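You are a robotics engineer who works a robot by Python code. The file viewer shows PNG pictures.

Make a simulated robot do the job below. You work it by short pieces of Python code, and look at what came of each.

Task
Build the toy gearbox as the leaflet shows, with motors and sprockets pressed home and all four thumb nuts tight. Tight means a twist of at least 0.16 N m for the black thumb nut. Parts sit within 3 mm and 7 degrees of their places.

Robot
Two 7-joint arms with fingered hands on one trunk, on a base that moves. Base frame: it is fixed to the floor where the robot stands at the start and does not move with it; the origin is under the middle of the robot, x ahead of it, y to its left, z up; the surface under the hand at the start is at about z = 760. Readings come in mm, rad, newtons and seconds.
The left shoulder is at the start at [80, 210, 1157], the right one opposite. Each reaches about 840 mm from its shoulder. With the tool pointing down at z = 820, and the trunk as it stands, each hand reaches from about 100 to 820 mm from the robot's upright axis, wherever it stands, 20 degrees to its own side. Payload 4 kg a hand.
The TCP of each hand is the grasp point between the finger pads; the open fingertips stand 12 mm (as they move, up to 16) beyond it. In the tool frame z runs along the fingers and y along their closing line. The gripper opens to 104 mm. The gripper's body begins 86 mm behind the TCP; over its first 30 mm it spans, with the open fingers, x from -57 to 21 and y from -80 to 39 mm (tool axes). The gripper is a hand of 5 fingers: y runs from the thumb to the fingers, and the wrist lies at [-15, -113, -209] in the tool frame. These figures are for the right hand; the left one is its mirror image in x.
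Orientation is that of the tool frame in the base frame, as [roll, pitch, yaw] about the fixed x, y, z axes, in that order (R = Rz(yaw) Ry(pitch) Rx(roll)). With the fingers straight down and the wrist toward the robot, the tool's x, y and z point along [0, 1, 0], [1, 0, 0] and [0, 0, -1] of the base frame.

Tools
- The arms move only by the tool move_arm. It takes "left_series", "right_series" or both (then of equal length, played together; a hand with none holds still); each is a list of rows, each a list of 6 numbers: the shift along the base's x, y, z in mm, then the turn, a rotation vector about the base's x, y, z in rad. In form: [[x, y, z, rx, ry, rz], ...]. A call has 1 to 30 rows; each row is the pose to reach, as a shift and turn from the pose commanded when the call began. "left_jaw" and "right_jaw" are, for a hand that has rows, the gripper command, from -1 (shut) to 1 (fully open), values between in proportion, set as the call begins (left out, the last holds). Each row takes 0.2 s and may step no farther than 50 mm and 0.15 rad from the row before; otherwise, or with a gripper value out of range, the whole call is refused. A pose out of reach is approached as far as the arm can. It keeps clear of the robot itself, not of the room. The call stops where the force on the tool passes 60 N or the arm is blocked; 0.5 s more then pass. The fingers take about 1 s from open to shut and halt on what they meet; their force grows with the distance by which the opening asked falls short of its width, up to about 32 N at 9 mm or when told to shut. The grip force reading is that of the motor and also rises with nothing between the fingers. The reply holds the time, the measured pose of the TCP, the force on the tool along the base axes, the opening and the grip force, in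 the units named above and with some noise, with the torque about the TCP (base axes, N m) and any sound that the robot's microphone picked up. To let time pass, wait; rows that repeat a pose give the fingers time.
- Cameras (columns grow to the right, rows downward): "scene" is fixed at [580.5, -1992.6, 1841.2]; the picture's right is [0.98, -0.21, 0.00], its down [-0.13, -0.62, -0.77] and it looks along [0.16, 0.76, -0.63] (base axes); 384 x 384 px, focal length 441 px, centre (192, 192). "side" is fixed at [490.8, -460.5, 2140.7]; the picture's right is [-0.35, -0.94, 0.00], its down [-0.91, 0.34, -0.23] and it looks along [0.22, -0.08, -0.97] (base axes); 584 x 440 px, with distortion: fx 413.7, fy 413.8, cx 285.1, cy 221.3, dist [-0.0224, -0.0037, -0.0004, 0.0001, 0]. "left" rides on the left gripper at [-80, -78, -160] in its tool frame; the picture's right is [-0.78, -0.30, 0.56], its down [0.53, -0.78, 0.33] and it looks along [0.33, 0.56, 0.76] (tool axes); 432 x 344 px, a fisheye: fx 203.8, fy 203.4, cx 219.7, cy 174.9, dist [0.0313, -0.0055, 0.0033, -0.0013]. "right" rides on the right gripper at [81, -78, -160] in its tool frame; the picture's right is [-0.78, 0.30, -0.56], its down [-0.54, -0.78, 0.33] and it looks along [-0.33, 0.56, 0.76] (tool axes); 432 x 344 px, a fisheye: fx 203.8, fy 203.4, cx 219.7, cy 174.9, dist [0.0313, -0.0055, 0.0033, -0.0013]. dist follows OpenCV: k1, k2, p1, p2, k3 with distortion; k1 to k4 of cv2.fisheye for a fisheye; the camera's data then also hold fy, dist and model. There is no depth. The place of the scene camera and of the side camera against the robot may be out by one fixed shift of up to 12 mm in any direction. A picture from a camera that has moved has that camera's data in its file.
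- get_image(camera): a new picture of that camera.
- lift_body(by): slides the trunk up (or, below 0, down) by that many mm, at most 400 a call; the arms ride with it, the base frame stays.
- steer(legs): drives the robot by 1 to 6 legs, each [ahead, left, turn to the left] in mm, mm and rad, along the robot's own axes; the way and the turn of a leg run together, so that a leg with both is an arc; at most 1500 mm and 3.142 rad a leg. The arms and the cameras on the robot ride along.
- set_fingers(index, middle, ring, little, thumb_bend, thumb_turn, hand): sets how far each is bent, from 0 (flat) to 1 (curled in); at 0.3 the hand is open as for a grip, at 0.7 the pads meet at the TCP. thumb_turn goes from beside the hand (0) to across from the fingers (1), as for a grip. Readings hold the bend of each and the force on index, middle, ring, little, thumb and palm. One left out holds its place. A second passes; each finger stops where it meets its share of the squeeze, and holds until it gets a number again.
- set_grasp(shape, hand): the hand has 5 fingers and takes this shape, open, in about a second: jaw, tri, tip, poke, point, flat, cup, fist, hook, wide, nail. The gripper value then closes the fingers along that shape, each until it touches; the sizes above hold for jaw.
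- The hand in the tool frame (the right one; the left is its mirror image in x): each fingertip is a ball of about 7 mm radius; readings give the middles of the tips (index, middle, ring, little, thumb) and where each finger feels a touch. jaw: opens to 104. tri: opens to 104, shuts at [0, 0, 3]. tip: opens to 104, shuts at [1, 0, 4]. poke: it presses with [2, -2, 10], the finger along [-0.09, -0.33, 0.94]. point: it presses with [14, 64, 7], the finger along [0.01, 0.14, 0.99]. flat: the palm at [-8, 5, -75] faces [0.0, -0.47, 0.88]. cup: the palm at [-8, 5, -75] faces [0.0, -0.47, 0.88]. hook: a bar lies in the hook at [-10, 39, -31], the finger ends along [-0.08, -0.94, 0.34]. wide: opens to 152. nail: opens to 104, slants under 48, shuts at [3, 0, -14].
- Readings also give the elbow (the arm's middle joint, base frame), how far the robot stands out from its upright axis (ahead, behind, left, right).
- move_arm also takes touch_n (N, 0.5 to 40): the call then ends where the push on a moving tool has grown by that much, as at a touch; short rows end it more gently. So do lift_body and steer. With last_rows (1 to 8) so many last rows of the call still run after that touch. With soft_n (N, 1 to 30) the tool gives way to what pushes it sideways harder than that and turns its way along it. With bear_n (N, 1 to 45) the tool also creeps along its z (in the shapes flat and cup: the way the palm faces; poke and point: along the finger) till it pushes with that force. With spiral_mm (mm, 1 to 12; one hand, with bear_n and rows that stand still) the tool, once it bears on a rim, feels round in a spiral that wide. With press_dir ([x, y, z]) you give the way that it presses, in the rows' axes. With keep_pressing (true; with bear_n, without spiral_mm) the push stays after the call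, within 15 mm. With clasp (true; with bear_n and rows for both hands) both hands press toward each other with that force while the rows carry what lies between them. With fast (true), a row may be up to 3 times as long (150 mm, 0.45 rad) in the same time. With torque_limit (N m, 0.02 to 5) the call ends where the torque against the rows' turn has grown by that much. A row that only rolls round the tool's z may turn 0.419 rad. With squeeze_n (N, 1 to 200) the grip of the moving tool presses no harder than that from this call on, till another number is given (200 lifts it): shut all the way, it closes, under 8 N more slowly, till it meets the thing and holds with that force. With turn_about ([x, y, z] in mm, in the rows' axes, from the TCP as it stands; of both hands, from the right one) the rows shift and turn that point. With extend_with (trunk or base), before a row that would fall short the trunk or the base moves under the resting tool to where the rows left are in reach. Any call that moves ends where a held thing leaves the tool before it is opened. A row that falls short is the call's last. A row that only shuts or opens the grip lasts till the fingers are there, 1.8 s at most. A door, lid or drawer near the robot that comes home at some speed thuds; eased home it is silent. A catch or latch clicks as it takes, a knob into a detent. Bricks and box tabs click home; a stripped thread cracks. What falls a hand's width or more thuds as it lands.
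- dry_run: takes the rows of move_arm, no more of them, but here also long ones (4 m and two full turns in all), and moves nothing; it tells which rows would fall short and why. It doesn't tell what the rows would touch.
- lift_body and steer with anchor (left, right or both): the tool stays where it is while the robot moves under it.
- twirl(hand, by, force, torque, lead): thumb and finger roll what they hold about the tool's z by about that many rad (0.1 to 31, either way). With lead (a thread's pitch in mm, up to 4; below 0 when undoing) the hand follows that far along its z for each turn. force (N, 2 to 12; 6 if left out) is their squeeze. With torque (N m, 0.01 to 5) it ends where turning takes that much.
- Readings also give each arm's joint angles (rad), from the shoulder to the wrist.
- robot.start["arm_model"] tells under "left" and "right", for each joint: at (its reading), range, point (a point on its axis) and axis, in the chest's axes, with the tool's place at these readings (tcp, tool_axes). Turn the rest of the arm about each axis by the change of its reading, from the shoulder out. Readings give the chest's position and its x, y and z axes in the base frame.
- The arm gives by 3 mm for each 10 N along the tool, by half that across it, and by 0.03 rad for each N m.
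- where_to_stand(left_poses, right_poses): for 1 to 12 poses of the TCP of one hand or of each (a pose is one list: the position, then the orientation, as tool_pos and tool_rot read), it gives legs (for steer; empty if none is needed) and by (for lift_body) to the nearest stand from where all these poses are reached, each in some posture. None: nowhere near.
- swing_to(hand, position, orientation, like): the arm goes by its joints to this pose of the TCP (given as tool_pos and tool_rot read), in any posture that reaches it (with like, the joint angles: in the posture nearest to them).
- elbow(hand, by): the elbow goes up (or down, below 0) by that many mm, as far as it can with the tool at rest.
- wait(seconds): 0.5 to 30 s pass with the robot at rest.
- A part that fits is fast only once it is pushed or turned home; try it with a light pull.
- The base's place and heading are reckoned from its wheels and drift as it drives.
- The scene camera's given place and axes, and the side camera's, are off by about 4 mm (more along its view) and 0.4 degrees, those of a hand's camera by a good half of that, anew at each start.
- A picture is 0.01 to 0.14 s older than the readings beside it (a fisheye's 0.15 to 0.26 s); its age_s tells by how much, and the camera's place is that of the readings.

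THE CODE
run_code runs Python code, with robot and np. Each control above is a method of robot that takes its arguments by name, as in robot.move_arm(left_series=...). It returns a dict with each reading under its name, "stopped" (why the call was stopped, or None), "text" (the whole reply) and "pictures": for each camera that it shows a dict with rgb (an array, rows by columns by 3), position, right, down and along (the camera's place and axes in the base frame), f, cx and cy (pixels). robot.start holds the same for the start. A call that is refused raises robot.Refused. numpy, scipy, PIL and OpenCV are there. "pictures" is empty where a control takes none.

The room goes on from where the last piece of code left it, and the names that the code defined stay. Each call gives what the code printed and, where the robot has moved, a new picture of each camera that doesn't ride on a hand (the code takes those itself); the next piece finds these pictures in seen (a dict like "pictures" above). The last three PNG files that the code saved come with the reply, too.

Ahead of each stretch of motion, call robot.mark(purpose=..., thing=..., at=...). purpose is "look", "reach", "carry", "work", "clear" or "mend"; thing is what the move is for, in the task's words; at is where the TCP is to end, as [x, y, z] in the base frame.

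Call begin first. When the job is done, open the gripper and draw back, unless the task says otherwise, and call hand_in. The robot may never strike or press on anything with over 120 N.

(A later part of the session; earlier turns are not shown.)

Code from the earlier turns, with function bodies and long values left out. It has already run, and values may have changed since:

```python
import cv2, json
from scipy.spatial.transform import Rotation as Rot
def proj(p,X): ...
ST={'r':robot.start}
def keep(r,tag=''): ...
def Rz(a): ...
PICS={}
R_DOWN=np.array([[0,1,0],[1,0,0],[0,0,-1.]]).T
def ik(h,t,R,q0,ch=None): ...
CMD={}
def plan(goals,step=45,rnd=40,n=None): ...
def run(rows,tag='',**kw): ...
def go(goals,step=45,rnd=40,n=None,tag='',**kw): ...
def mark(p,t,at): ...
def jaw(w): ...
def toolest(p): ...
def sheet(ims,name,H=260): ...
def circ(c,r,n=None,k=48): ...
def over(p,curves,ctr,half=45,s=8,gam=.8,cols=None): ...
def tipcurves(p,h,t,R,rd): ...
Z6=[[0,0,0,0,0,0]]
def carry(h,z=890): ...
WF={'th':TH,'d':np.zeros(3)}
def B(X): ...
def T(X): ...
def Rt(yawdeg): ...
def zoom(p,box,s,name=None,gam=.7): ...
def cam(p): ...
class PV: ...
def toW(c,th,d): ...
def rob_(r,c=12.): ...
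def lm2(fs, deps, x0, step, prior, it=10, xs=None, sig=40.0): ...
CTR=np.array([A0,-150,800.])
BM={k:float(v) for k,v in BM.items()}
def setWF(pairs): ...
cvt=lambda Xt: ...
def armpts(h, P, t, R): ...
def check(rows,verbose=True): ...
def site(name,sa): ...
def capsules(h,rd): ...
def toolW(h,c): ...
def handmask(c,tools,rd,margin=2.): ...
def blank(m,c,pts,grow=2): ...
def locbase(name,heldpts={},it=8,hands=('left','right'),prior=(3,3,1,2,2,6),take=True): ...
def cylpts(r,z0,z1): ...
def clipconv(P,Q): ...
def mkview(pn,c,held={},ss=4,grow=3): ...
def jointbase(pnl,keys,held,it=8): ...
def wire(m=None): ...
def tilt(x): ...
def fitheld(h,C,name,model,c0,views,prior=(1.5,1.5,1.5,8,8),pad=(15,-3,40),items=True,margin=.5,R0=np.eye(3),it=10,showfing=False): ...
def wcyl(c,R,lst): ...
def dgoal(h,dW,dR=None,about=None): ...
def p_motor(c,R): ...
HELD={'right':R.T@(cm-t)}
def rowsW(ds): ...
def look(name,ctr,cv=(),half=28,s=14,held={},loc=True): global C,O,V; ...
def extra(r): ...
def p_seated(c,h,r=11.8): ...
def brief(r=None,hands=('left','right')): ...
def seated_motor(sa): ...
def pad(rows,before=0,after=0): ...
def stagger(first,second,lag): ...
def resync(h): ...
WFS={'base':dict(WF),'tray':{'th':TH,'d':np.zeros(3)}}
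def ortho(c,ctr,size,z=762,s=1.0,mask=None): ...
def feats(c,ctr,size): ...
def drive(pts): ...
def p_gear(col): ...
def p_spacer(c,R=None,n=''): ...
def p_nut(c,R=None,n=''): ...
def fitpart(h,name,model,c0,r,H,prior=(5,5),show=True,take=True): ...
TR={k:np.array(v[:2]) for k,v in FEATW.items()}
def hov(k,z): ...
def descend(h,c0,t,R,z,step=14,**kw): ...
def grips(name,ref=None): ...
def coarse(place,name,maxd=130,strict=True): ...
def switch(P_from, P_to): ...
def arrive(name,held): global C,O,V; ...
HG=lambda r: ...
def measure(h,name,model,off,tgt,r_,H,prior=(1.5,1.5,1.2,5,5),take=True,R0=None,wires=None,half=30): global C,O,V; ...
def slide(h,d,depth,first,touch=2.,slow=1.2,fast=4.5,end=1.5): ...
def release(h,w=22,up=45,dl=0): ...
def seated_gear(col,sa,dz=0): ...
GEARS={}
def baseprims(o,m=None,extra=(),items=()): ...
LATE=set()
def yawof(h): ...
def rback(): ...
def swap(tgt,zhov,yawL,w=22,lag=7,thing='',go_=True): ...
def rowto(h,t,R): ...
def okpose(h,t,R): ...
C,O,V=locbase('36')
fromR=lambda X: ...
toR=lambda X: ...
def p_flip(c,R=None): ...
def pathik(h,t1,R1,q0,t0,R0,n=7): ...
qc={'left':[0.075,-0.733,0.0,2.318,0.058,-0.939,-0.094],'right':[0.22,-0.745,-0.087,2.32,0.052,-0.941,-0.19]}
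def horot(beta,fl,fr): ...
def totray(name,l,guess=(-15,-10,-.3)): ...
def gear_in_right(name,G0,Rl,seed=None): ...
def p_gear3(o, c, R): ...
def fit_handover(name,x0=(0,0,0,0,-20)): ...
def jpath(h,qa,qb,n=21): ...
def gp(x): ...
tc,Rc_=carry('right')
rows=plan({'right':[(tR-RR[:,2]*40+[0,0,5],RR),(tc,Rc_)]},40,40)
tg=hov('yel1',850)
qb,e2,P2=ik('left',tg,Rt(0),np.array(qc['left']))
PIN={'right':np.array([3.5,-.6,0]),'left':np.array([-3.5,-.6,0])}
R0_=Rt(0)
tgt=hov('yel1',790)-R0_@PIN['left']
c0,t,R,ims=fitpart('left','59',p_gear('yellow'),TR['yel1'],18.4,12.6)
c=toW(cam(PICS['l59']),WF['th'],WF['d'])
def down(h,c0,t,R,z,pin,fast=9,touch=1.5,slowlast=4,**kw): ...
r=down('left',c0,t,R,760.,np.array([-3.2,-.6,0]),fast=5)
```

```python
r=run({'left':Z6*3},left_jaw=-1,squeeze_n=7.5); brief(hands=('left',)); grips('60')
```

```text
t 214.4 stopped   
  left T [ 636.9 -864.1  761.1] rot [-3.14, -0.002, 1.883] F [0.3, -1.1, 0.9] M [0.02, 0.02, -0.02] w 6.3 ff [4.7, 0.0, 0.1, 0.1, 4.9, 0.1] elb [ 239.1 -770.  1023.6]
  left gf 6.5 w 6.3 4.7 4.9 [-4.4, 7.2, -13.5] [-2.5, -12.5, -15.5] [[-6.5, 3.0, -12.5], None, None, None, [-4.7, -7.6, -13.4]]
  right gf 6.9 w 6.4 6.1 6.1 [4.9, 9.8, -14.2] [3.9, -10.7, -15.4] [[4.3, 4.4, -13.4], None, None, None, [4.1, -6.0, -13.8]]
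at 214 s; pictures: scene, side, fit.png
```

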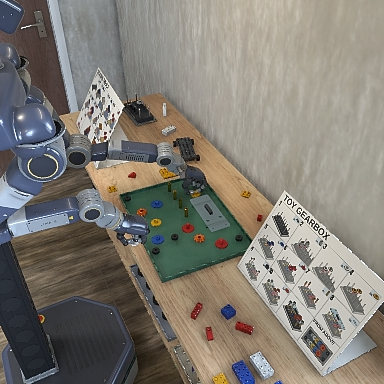

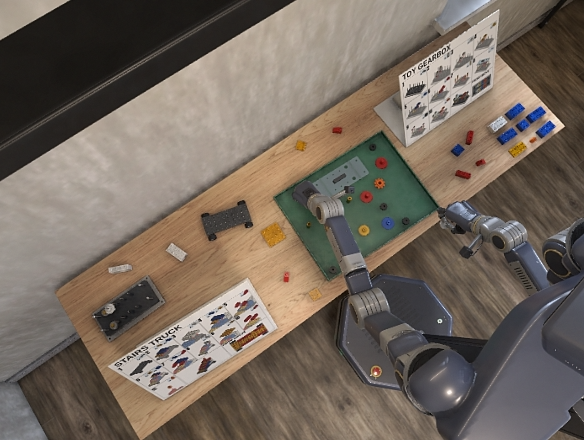

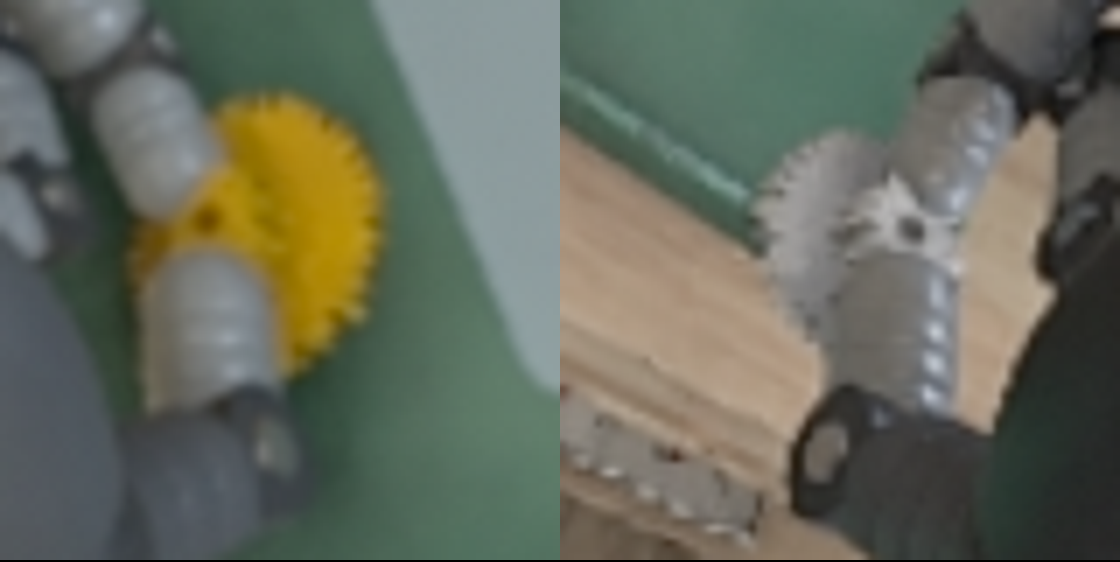

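```python
mark('carry','yellow gear',carry('left')[0])
r=run({'left':rowsW([[0,0,z] for z in (3,9,17,28,42,58,68)])}); brief(hands=('left',)); grips('61')
def inhand(h,name,model,off,r_,H,prior=(2,2,1,6,6),wires=None):
    p=PICS[h[0]+name]; c=cam(p); t,R=toolest(p)
    def gp(x): return t+R@(np.array(off,float)+x[:3]),R@np.diag([1,-1,-1.])@tilt(x[3:5])
    G,R0=gp(np.zeros(5)); uv=proj(c,G+cylpts(r_+4,-2,H)@R0.T); m=np.zeros((344,432),np.uint8); cv2.fillPoly(m,[cv2.convexHull(uv.round().astype(np.int32))],1)
    v=PV(c,(*(uv.min(0)-2),*(uv.max(0)+3)),m*handmask(c,{h:(t,R)},p['read'],-1.),ss=8,hp=.7)
    x,e,sd=lm2([lambda x:v.fit(c,model(*gp(x)))],[range(5)],np.zeros(5),[.3,.3,.3,2,2],prior); G,R0=gp(x)
    print(' in hand',h,R.T@(G-t),'tilt deg',np.degrees(x[3:5]/100),'rms',round(e[0],1),sd)
    return R.T@(G-t),[over(c,wcyl(G,R0,wires or [(r_,0),(r_,4),(6.6,H),(1.9,H)]),G+R0[:,2]*5,half=32,s=10,gam=.7),v.I*(.5+.5*v.W[...,None]),v.fit(c,model(G,R0),True)]
o,ims=inhand('left','61',p_gear('yellow'),(-4,-2,-2.6),18.4,12.6); sheet(ims,'fit2.png',500)
```

```text
t 216.3 stopped   
  left T [ 638.4 -862.6  829.6] rot [-3.14, -0.002, 1.883] F [1.4, 0.3, 0.3] M [0.03, 0.0, 0.0] w 4.2 ff [5.8, 0.0, 0.1, 0.0, 6.2, 0.1] elb [ 234.5 -768.1 1017.2]
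  left gf 7.5 w 4.2 5.8 6.2 [-5.3, 7.3, -13.6] [-2.1, -13.2, -14.9] [[-7.7, 2.4, -9.8], None, None, None, [-6.2, -8.7, -10.8]]
  right gf 7.0 w 6.4 6.1 6.1 [4.9, 9.8, -14.2] [3.9, -10.7, -15.4] [[4.3, 5.3, -14.3], None, None, None, [3.9, -5.6, -14.4]]
 in hand left [-7.7 -3.4 -2.2] tilt deg [2.5 2.7] rms 5.0 [0.4 0.5 0.8 2.6 2.8]
at 216 s; pictures: scene, side, fit.png, fit2.png
```

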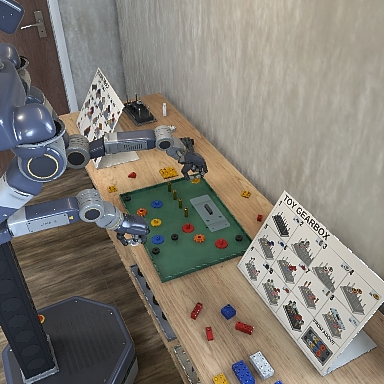

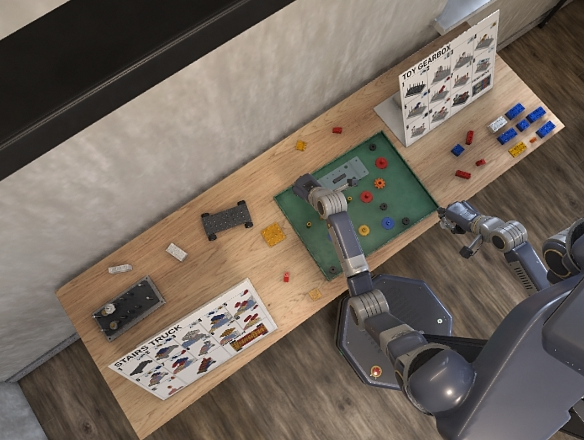

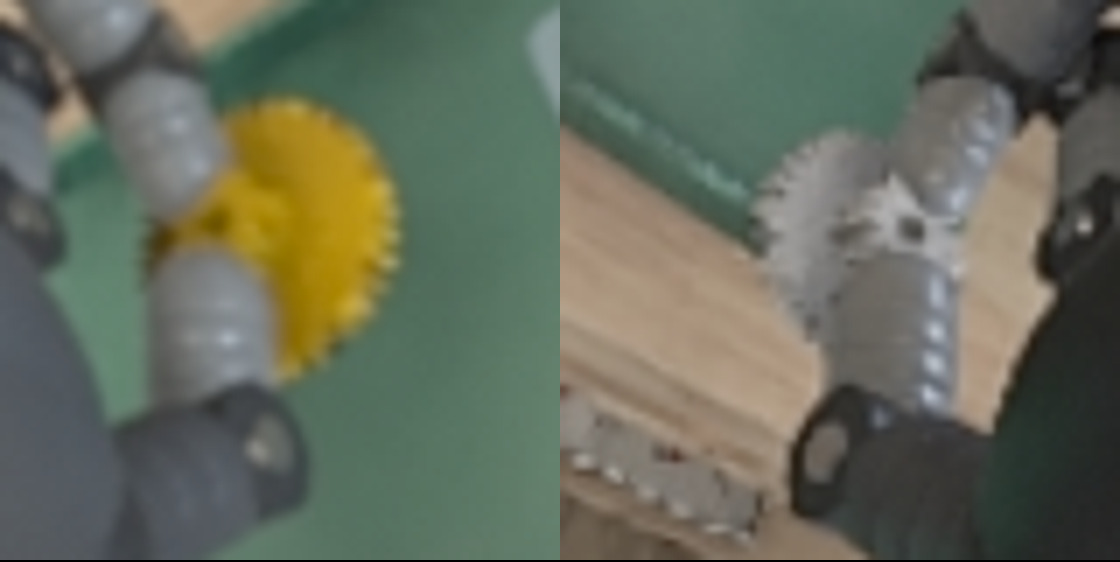

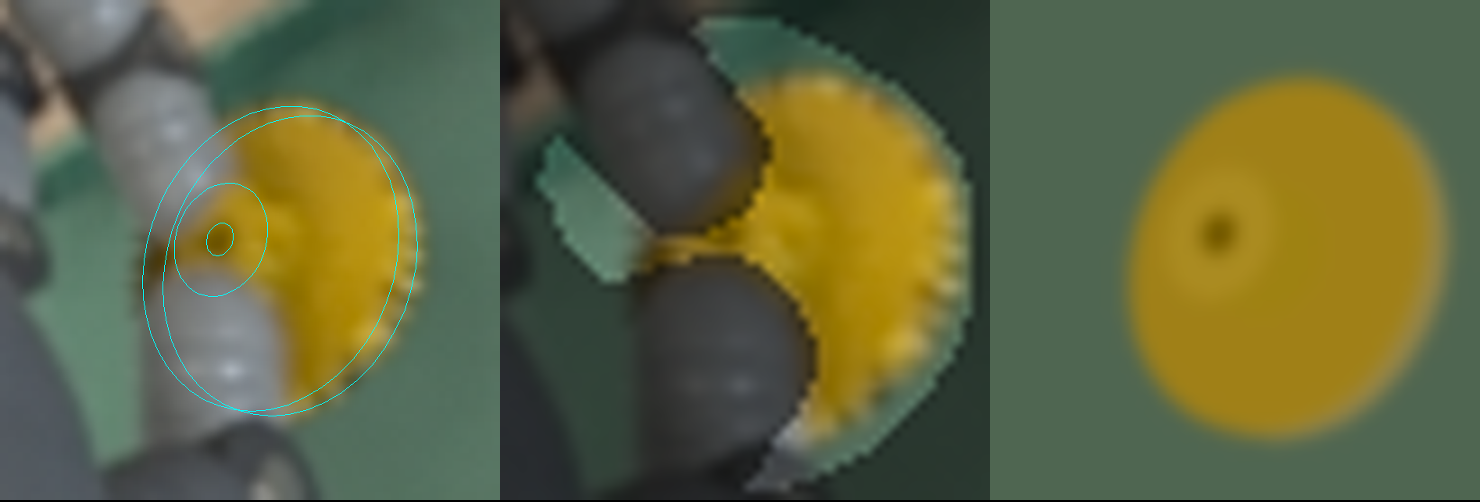

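```python
r=keep(robot.wait(seconds=1.0)); grips('62')
o,ims=inhand('left','62',p_gear('yellow'),(-7,-3,-2.4),18.4,12.6); 
sheet([zoom(PICS[k],(195,180,260,245),8) for k in('l60','l61','l62')],'fit.png',520)
```

```text
left gf 7.3 w 4.2 5.9 6.1 [-5.3, 7.3, -13.6] [-2.1, -13.2, -14.9] [[-6.2, 2.5, -10.5], None, None, None, [-6.6, -6.9, -11.5]]
  right gf 7.5 w 6.4 6.1 6.0 [4.9, 9.8, -14.2] [3.9, -10.7, -15.4] [[4.3, 4.7, -13.5], None, None, None, [4.3, -5.2, -14.9]]
 in hand left [-8.  -3.4 -2.3] tilt deg [3.  3.8] rms 5.0 [0.4 0.5 0.8 2.4 2.8]
at 217 s; pictures: scene, side, fit.png
```

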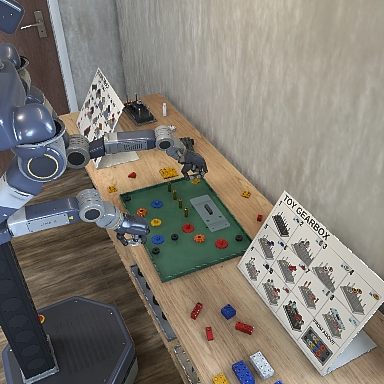

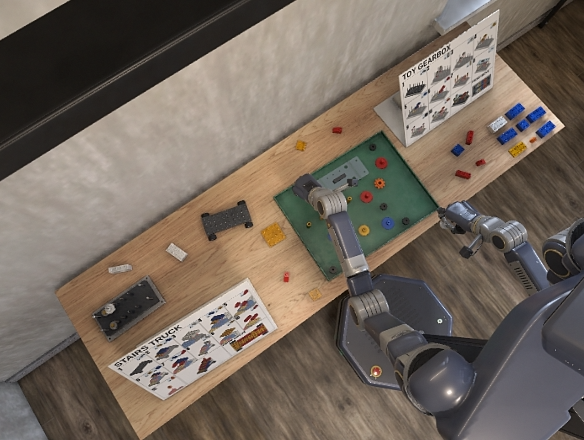

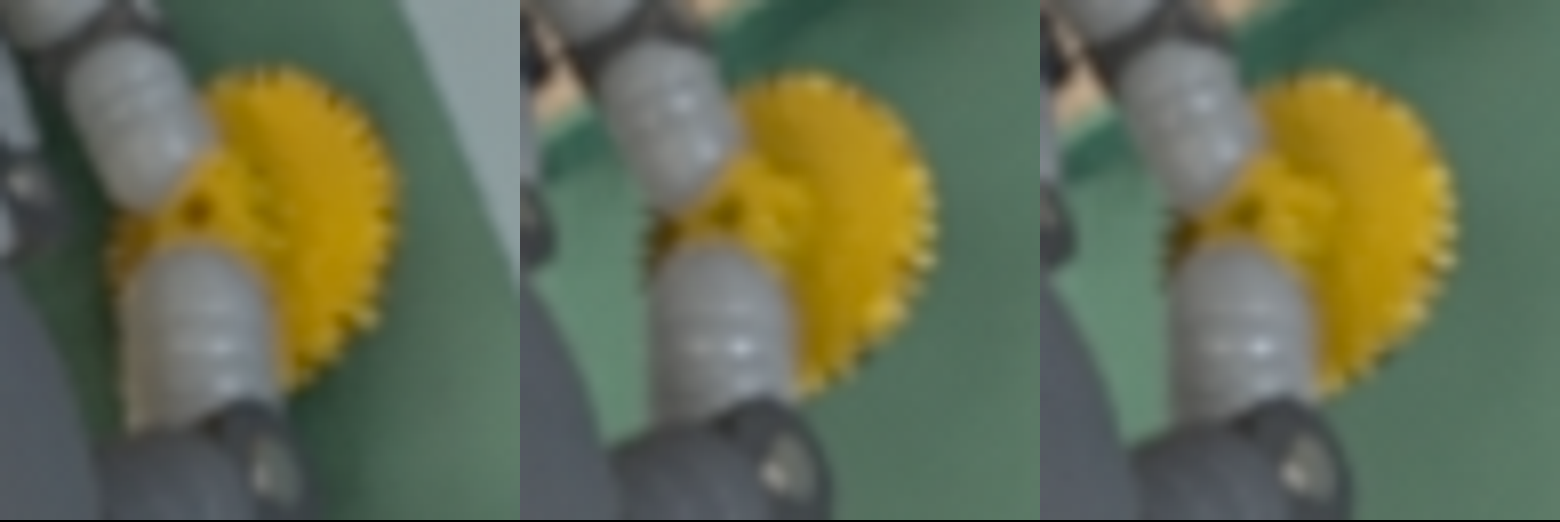

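```python
def yel(p): 
    I=np.asarray(p['rgb'],np.float32); return I[...,0]-I[...,2]
def creep(a,b,box,f=yel):
    A=f(PICS[a])[box[1]:box[3],box[0]:box[2]]; Bm=f(PICS[b])[box[1]:box[3],box[0]:box[2]]; W=np.eye(2,3,dtype=np.float32)
    cc,W=cv2.findTransformECC(A,Bm,W,cv2.MOTION_TRANSLATION,(3,100,1e-6),None,1); return np.round(W[:,2],3).tolist(),round(cc,4)
print(creep('l61','l62',(228,184,254,234)),creep('l60','l61',(228,184,254,234)))
```

```text
([0.017000000923871994, -0.004000000189989805], 0.9997) ([1.3890000581741333, 0.44200000166893005], 0.9888)
at 217 s; pictures: none, as the robot has not moved
```

```python
HELD['left']=np.array([-7.7,-3.4,-2.3])
def HP(**kw): return {h:HELD[h]*[1,1,1]+cylpts(v[0]+2,-v[1]-2,2) for h,v in kw.items()}
def held_ok(*hs):
    r=ST['r']; ok=all(min(r[h+'_finger forces'][0],r[h+'_finger forces'][4])>1.2 for h in hs); print(' held',[(h,r[h+'_gripper_width'],r[h+'_finger forces'][0],r[h+'_finger forces'][4]) for h in hs]); assert ok and not r['stopped']
t_=T(CMD['left'][0])
r=go({'left':[(B([t_[0]-30,t_[1]+10,880]),Rt(0)),carry('left')]}); held_ok('left','right')
mark('carry','white gear',B([655,-137,850]))
WFS['tray']=dict(WF); drive([(10,20,0)]); held_ok('left','right')
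switch((474.7,317.6,-72.6),(521,312,-73.7)); coarse('base','63',strict=False)
```

```text
held [('left', 4.1, 5.4, 5.9), ('right', 6.3, 6.4, 6.3)]
t 225.7 None  odo [ 2.9 20.1] 0.6 w 4.0 6.3
 held [('left', 4.0, 5.5, 5.9), ('right', 6.3, 6.3, 6.3)]
 coarse 34 of 96 scale 1.0035 shift [5.9 7.5] dth 1.59
 robot at [39.3 29.3] -2.1
at 226 s; pictures: scene, side
```

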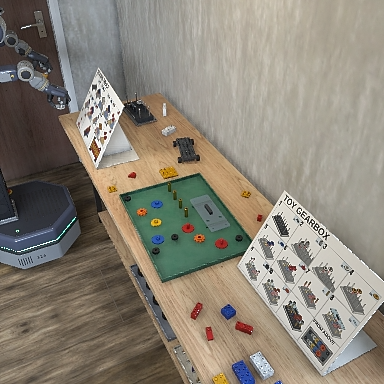

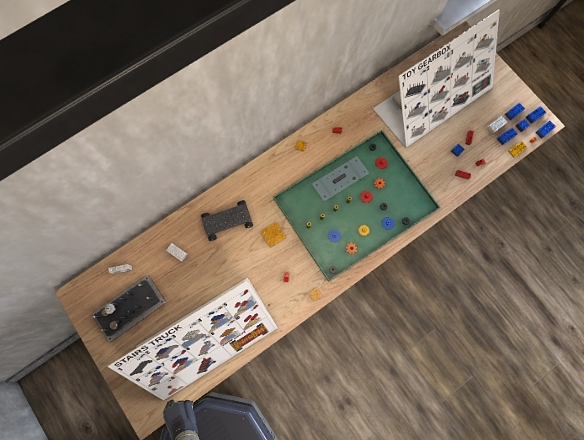

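```python
drive([(495,305,-73)]); held_ok('left','right')
arrive('64',HP(left=(18.4,13),right=(15.5,13)))
sheet([over(C[g],[circ(site(n,sa)+[0,0,45],2) for n in('white','yellow','blue','red') for sa in(1,-1)],CTR,half=60,s=6) for g in C],'fit.png',720)
```

```text
t 229.3 None  odo [486.4 303.4] -72.7 w 4.0 6.3
 held [('left', 4.0, 5.4, 5.6), ('right', 6.3, 6.2, 6.2)]
 coarse 830 of 1284 scale 1.0059 shift [-6.5 -5.6] dth -1.24
 robot at [484.2 305.9] -71.4
 loc left [ 0.  -1.  -0.6  0.1  0.7 -0.7] rms 6.1 sd [0.08, 0.3, 0.3]
 loc right [ 0.3 -0.5 -1.1 -2.7  0.6 -1.5] rms 7.3 sd [0.1, 0.11, 0.13]
[0.6 1.1]
 robot [484.9 305.4] -71.5
at 229 s; pictures: scene, side, fit.png
```

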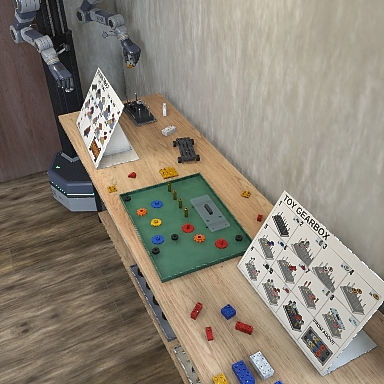

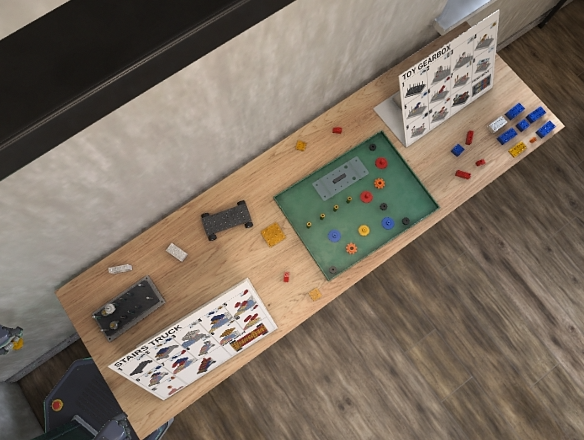

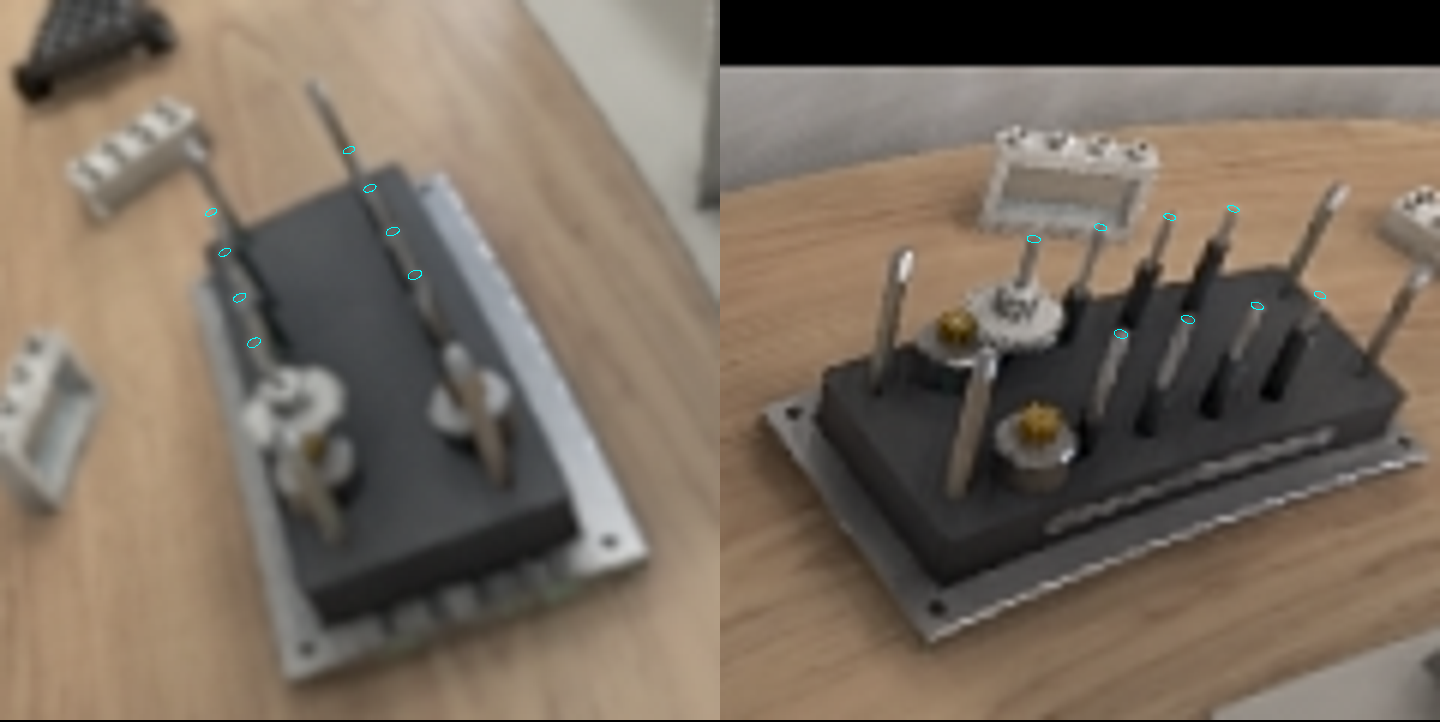

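```python
def posts():
    P=[]
    for sa in(1,-1):
        for n in('white','yellow','blue','red'):
            rr_=6 if n=='red' and ('red',sa) in GEARS else 1.7; top=BM['za'] if rr_<2 else BM['p3']+23
            P+= [np.r_[site(n,sa)+[0,0,z],rr_,len(P)*0+(n=='x')] for z in np.arange(top,20,-3)]
        for j,n in enumerate(('stud0','stud1')):
            P+= [np.r_[site(n,sa)+[0,0,z],6.3 if (('sp',j,sa) in LATE and z<39) else 2.7,0] for z in np.arange(BM['zs'],20,-3)]
    return np.array(P)
def fclear(h,tgt,zb,yaw,off):
    R=Rz(np.radians(yaw))@R_DOWN; t=np.array([tgt[0],tgt[1],zb])-R@off; Cc=capsules(h,ST['r']); X=t+Cc[:,:3]@R.T; P=posts(); P=P[np.linalg.norm(P[:,:2]-tgt[:2],axis=1)>3]
    D=np.linalg.norm(X[:,None]-P[None,:,:3],axis=2)-Cc[:,3:4]-P[None,:,3]; i,j=np.unravel_index(D.argmin(),D.shape)
    return round(D.min(),1),np.round(Cc[i,:3]).tolist(),np.round(P[j,:3]).tolist()
def tpose(h,X,yaw,off=None):
    R=Rt(yaw); off=HELD[h] if off is None else np.array(off,float); return B(X)-R@off,R
for h,n,sa,yws in(('right','white',-1,(-55,-110,-120,-130,-140)),('left','yellow',1,(-130,-70,-60,-50,-40))):
    s=site(n,sa); zb=BM['zt']+BM['p%d'%['white','yellow'].index(n)]+1
    for yw in yws:
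        print(h,yw,fclear(h,s,zb,yw,HELD[h])); rows=plan({h:[tpose(h,[s[0],s[1],880],yw),tpose(h,[s[0],s[1],zb],yw)]}); check(rows)
```

```text
right -55 (np.float64(-7.5), [-9.0, 17.0, -39.0], [655.0, -161.0, 834.0])
right leaf/wall/table [ -9.1 181.3 167.8] ik 0.0 elbow [324.4 109.5 988.3]
arm-arm 102
right -110 (np.float64(-6.3), [8.0, 21.0, -33.0], [655.0, -161.0, 831.0])
right leaf/wall/table [ -7.7 101.7 168. ] ik 0.0 elbow [ 383.3   46.8 1016.6]
arm-arm 80
right -120 (np.float64(-2.4), [8.0, 21.0, -33.0], [655.0, -161.0, 831.0])
right leaf/wall/table [ -6.3  95.2 168.2] ik 0.0 elbow [ 402.5   40.  1025.7]
arm-arm 73
right -130 (np.float64(1.1), [8.0, 18.0, -31.0], [655.0, -161.0, 831.0])
right leaf/wall/table [ -4.7  91.8 169.1] ik 0.0 elbow [ 421.8   33.4 1036.7]
arm-arm 71
right -140 (np.float64(4.3), [8.0, 14.0, -29.0], [655.0, -161.0, 828.0])
right leaf/wall/table [ -5.9  91.8 168.1] ik 0.0 elbow [ 441.1   28.1 1049.2]
arm-arm 75
left -130 (np.float64(-1.3), [9.0, 17.0, -39.0], [705.0, -188.0, 834.0])
left leaf/wall/table [156.3  39.2 167.9] ik 0.0 elbow [ 718.9  200.1 1000.5]
arm-arm 181
left -70 (np.float64(-6.8), [-2.0, -22.0, -32.0], [705.0, -137.0, 834.0])
left leaf/wall/table [ 59.4  50.5 167.8] ik 0.0 elbow [719.4 248.4 987.6]
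arm-arm 158
left -60 (np.float64(-5.1), [-2.0, -22.0, -32.0], [705.0, -137.0, 834.0])
left leaf/wall/table [ 51.7  50.2 167.8] ik 0.0 elbow [720.7 241.2 989. ]
arm-arm 157
left -50 (np.float64(-2.5), [-2.0, -19.0, -28.0], [705.0, -137.0, 834.0])
left leaf/wall/table [ 49.4  50.  168. ] ik 0.0 elbow [721.6 229.7 991.7]
arm-arm 156
left -40 (np.float64(0.2), [-2.0, -19.0, -28.0], [705.0, -137.0, 834.0])
left leaf/wall/table [ 51.1  50.  167.9] ik 0.0 elbow [720.8 215.1 995.6]
arm-arm 155
at 229 s; pictures: none, as the robot has not moved
```

```python
s=site('white',-1); ZA=BM['zt']+BM['za']
print(T(CMD['right'][0]),yawof('right'),T(CMD['left'][0]))
for via in ((520,20,890,-85),(560,10,890,-95),(590,-15,890,-100),(600,0,890,-90)):
    rows=plan({'right':[(B(via[:3]),Rt(via[3])),tpose('right',[s[0],s[1]+12,ZA+28],-135),tpose('right',[s[0],s[1],ZA+6],-135)]},42,30); print(via,len(rows['right'])); check(rows)
print(robot.dry_run(right_series=rows['right'].tolist())['text'])
for yw in(-35,-30,-25): print(yw,fclear('left',site('yellow',1),BM['zt']+19,yw,HELD['left']))
```

```text
[384.9 -20.1 890.6] -71.46262588538568 [765.4 108.8 890.1]
(520, 20, 890, -85) 14
right leaf/wall/table [ 51.   91.4 241.9] ik 0.0 elbow [ 559.8  200.8 1115.3]
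arm-arm -1
(560, 10, 890, -95) 13
right leaf/wall/table [ 52.6  91.4 241.9] ik 0.0 elbow [ 556.9  200.1 1110.9]
arm-arm -2
(590, -15, 890, -100) 13
right leaf/wall/table [ 40.5  91.4 235.5] ik 0.0 elbow [ 550.5  197.9 1101.8]
arm-arm -2
(600, 0, 890, -90) 15
right leaf/wall/table [ 46.6  91.4 236.1] ik 0.0 elbow [ 551.   198.1 1102.6]
arm-arm -4
every row is in reach
right fingertips at the last pose, as now bent (base frame): [[593.0, 72.0, 850.0], [587.0, 88.0, 895.0], [572.0, 97.0, 901.0], [562.0, 104.0, 906.0], [601.0, 92.0, 852.0]]
-35 (np.float64(1.6), [-2.0, -19.0, -28.0], [705.0, -137.0, 834.0])
-30 (np.float64(2.9), [-2.0, -17.0, -24.0], [705.0, -137.0, 828.0])
-25 (np.float64(4.0), [-2.0, -15.0, -19.0], [705.0, -137.0, 825.0])
at 229 s; pictures: scene, side
```

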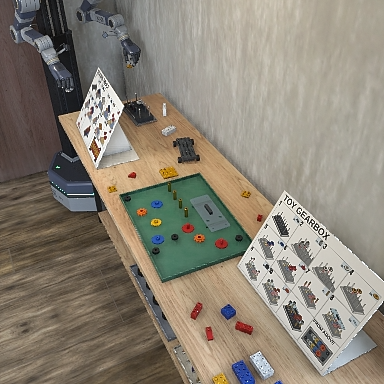

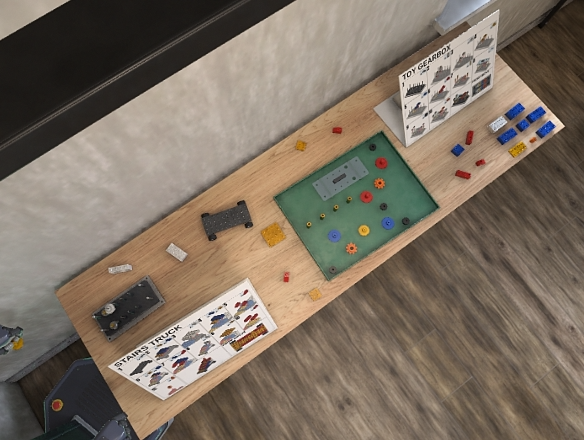

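```python
rows=plan({'right':[(B((560,5,890)),Rt(-95)),tpose('right',[s[0],s[1]+12,ZA+28],-135),tpose('right',[s[0],s[1],ZA+6],-135)]},42,30)
mark('carry','white gear',tpose('right',[s[0],s[1],BM['zt']+13],-135)[0])
r=run(rows); brief(); held_ok('left','right'); print(r['right_joint angles'])
cm,Rm=measure('right','65',p_gear('white'),HELD['right'],s+[0,0,BM['za']],15.5,12.6,prior=(1,1,.7,4,4),wires=[(15.5,0),(15.5,4),(1.9,12.6)])
```

```text
t 235.0 stopped   
  left T [768.  107.4 890.3] rot [-3.142, 0.005, 0.662] F [0.1, 0.0, -0.1] M [0.0, 0.02, 0.02] w 4.0 ff [5.4, 0.0, 0.0, 0.0, 5.6, 0.0] elb [ 664.5  508.6 1076.2]
  right T [ 650.7 -137.5  836.2] rot [3.138, 0.0, -0.443] F [0.0, -1.1, -0.6] M [0.02, -0.01, 0.03] w 6.2 ff [6.2, 0.1, 0.1, 0.1, 6.2, 0.1] elb [ 484.2  141.3 1035.3]
 held [('left', 4.0, 5.4, 5.6), ('right', 6.2, 6.2, 6.2)]
[-1.054, 0.658, 0.569, 0.963, -0.979, -1.625, 1.696]
 loc left [-1.3 -0.2 -1.8  0.2  0.5  5.2] rms 5.6 sd [0.1, 0.35, 0.35]
 loc right [ 0.1  3.7 -2.3  0.3  1.5  0.7] rms 7.0 sd [0.03, 0.04, 0.09]
 off target [ 1.  -0.2  4.4] axis tilt deg [-1.2 -1.3] in tool [ 5.8 -1.7 -3.8] rms [6.4 7.4] sd [0.36, 0.34, 0.47]
at 235 s; pictures: scene, side, fit.png
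```

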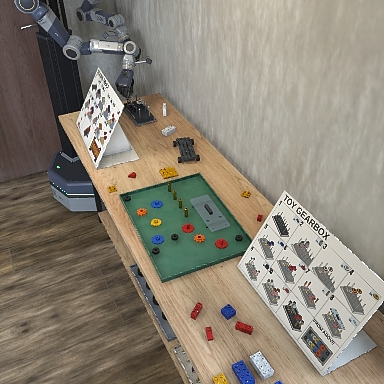

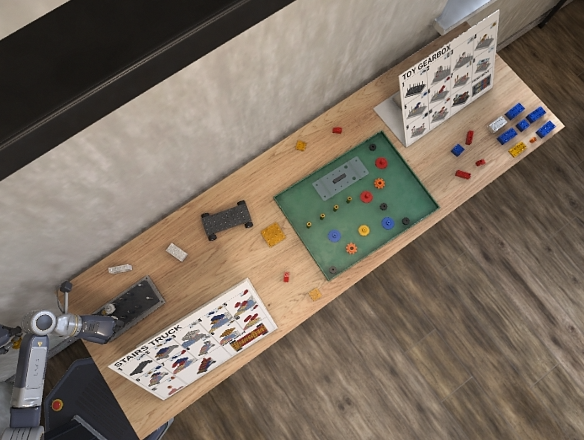

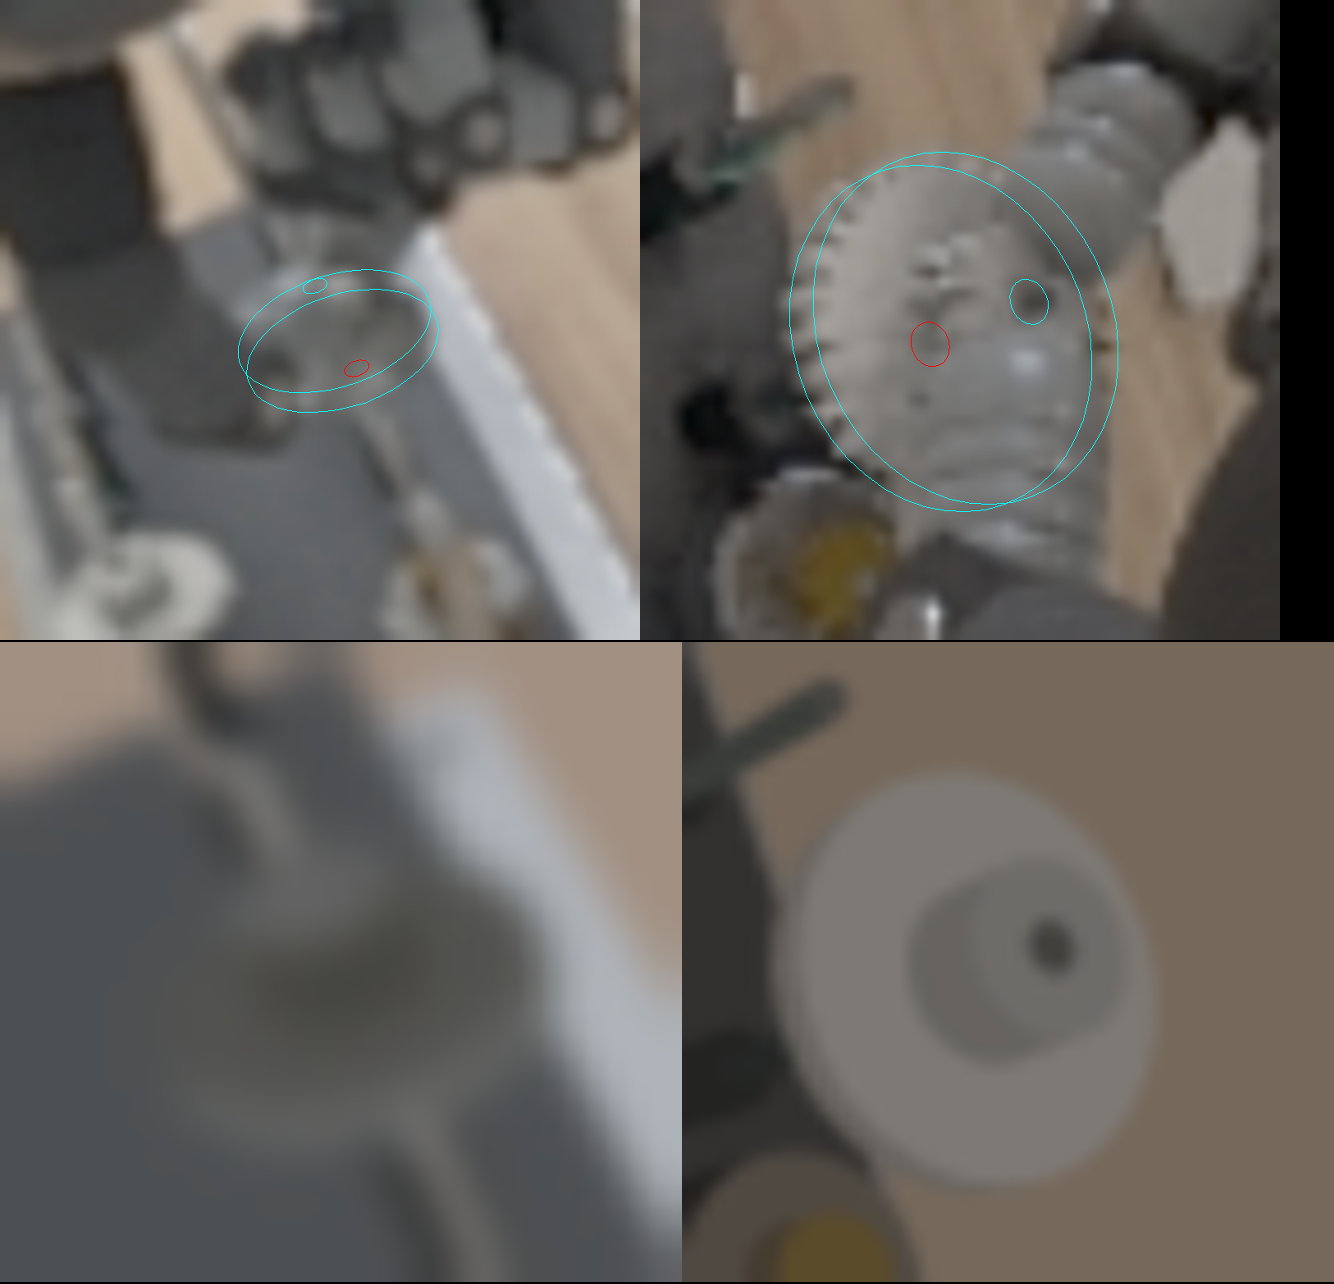

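```python
z0=T(ST['r']['right_tool_pos'])[2]; d=(s+[0,0,BM['za']])-cm
mark('carry','white gear',CMD['right'][0]+[0,0,-36])
r=slide('right',d[:2]*.85,37.,4.4); print('went',z0-T(r['right_tool_pos'])[2],r['right_touch'])
```

```text
t 238.6 stopped stopped in row 14 (right hand): the force on the tool changed by as mu  
  right T [ 651.4 -136.4  800.8] rot [3.138, 0.0, -0.443] F [-0.2, -0.1, 0.0] M [0.01, 0.0, 0.01] w 6.1 ff [6.6, 0.0, 0.0, 0.0, 6.6, 0.0] elb [ 481.1  138.5 1034.4]
went 35.40000000000009 [[4.6, 3.8, -13.0], None, None, None, [4.2, -6.5, -13.6]]
at 239 s; pictures: scene, side
```

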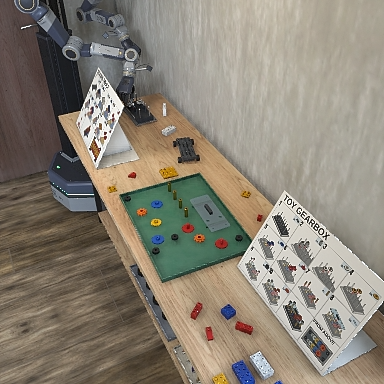

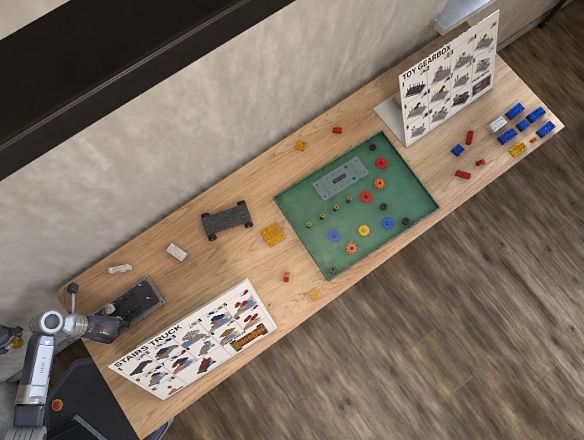

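```python
cm,Rm=measure('right','66',p_gear('white'),HELD['right'],s+[0,0,BM['p0']+1],15.5,12.6,prior=(1,1,1,4,4),wires=[(15.5,0),(15.5,4),(1.9,12.6)],half=40)
```

```text
loc left [-1.1 -0.2 -1.4  0.2 -0.3  3.3] rms 4.8 sd [0.15, 0.36, 0.36]
 loc right [-1.7  2.4 -1.5  2.7 -0.3  1. ] rms 6.7 sd [0.03, 0.04, 0.08]
 off target [ 0.4 -0.9  1.4] axis tilt deg [-1.7  0.4] in tool [ 6.8 -1.5 -4.5] rms [6.1 6.4] sd [0.42, 0.21, 0.56]
at 239 s; pictures: fit.png
```

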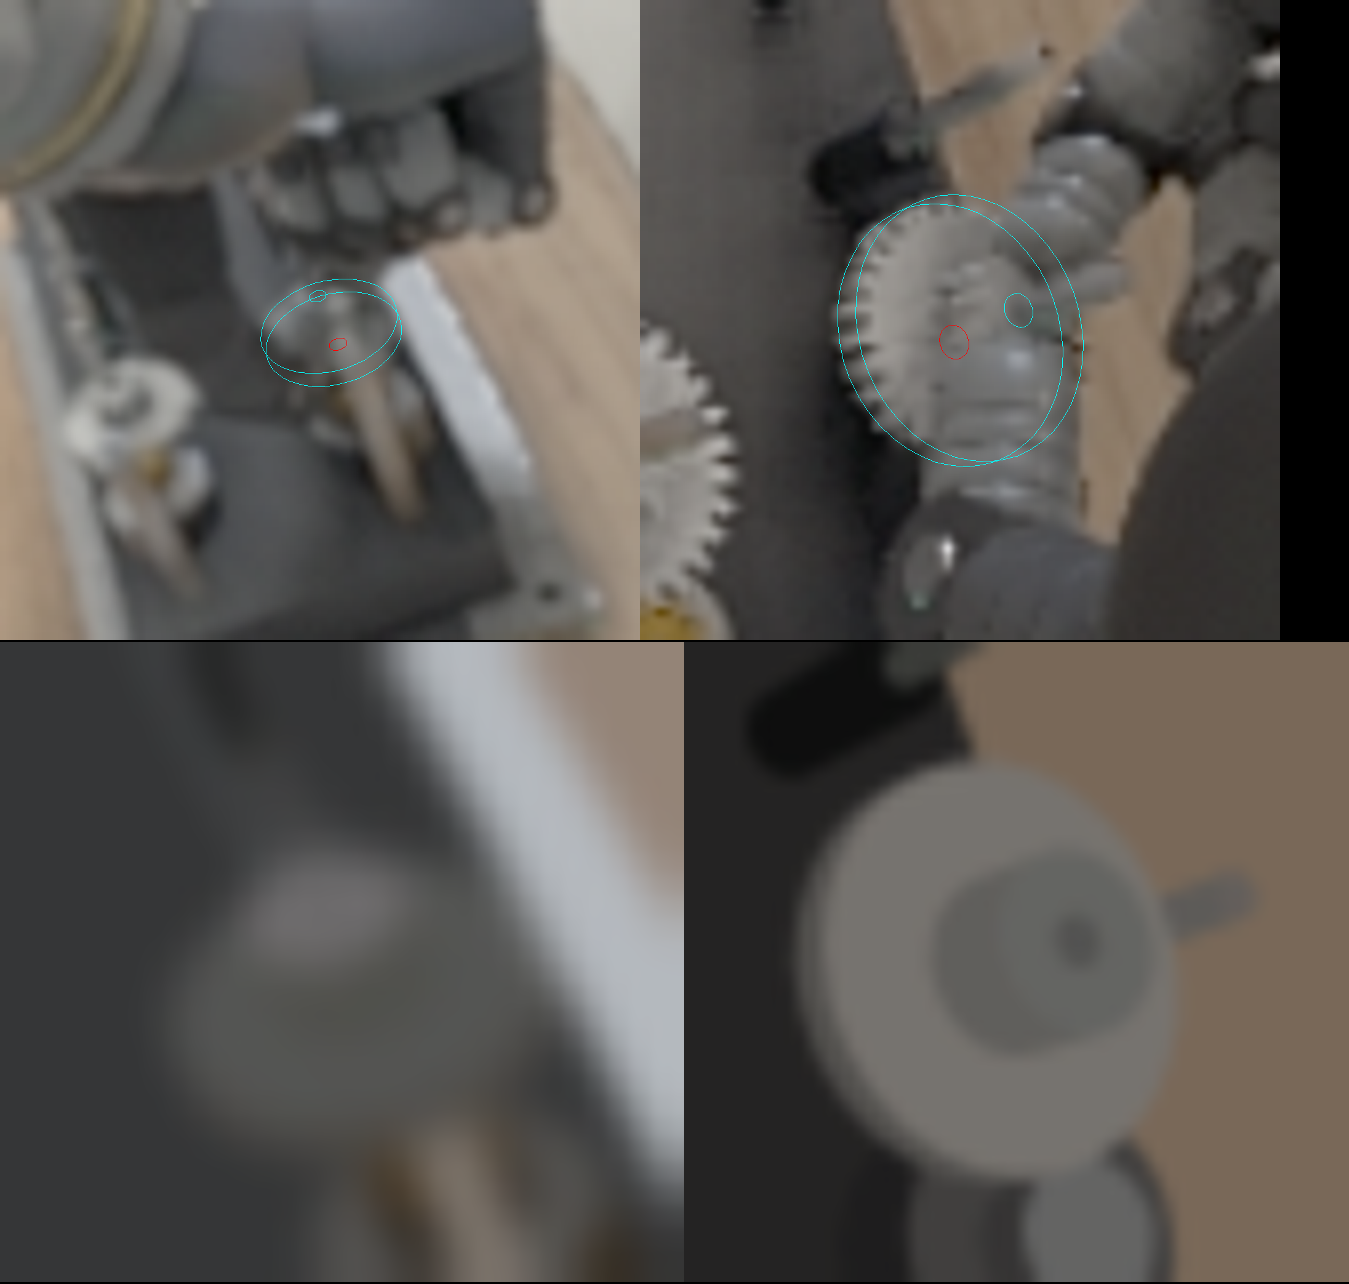

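```python
z1=T(ST['r']['right_tool_pos'])[2]
r=run({'right':rowsW([[0,0,-.8],[0,0,-1.6],[0,0,-1.6]])}); brief(hands=('right',)); print('went',z1-T(r['right_tool_pos'])[2],r['right_touch'],r['right_fingertips'][0],r['right_fingertips'][4])
```

```text
t 239.2 stopped   
  right T [ 651.6 -136.6  800.4] rot [3.138, -0.002, -0.443] F [-0.7, -0.4, 2.8] M [-0.02, -0.01, 0.01] w 6.6 ff [7.7, 0.0, 0.1, 0.0, 7.0, 0.1] elb [ 481.1  138.5 1034.4]
went 0.39999999999997726 [[5.1, 4.8, -12.7], None, None, None, [5.2, -6.5, -13.9]] [4.9, 9.8, -14.2] [2.4, -12.2, -16.2]
at 239 s; pictures: scene, side
```

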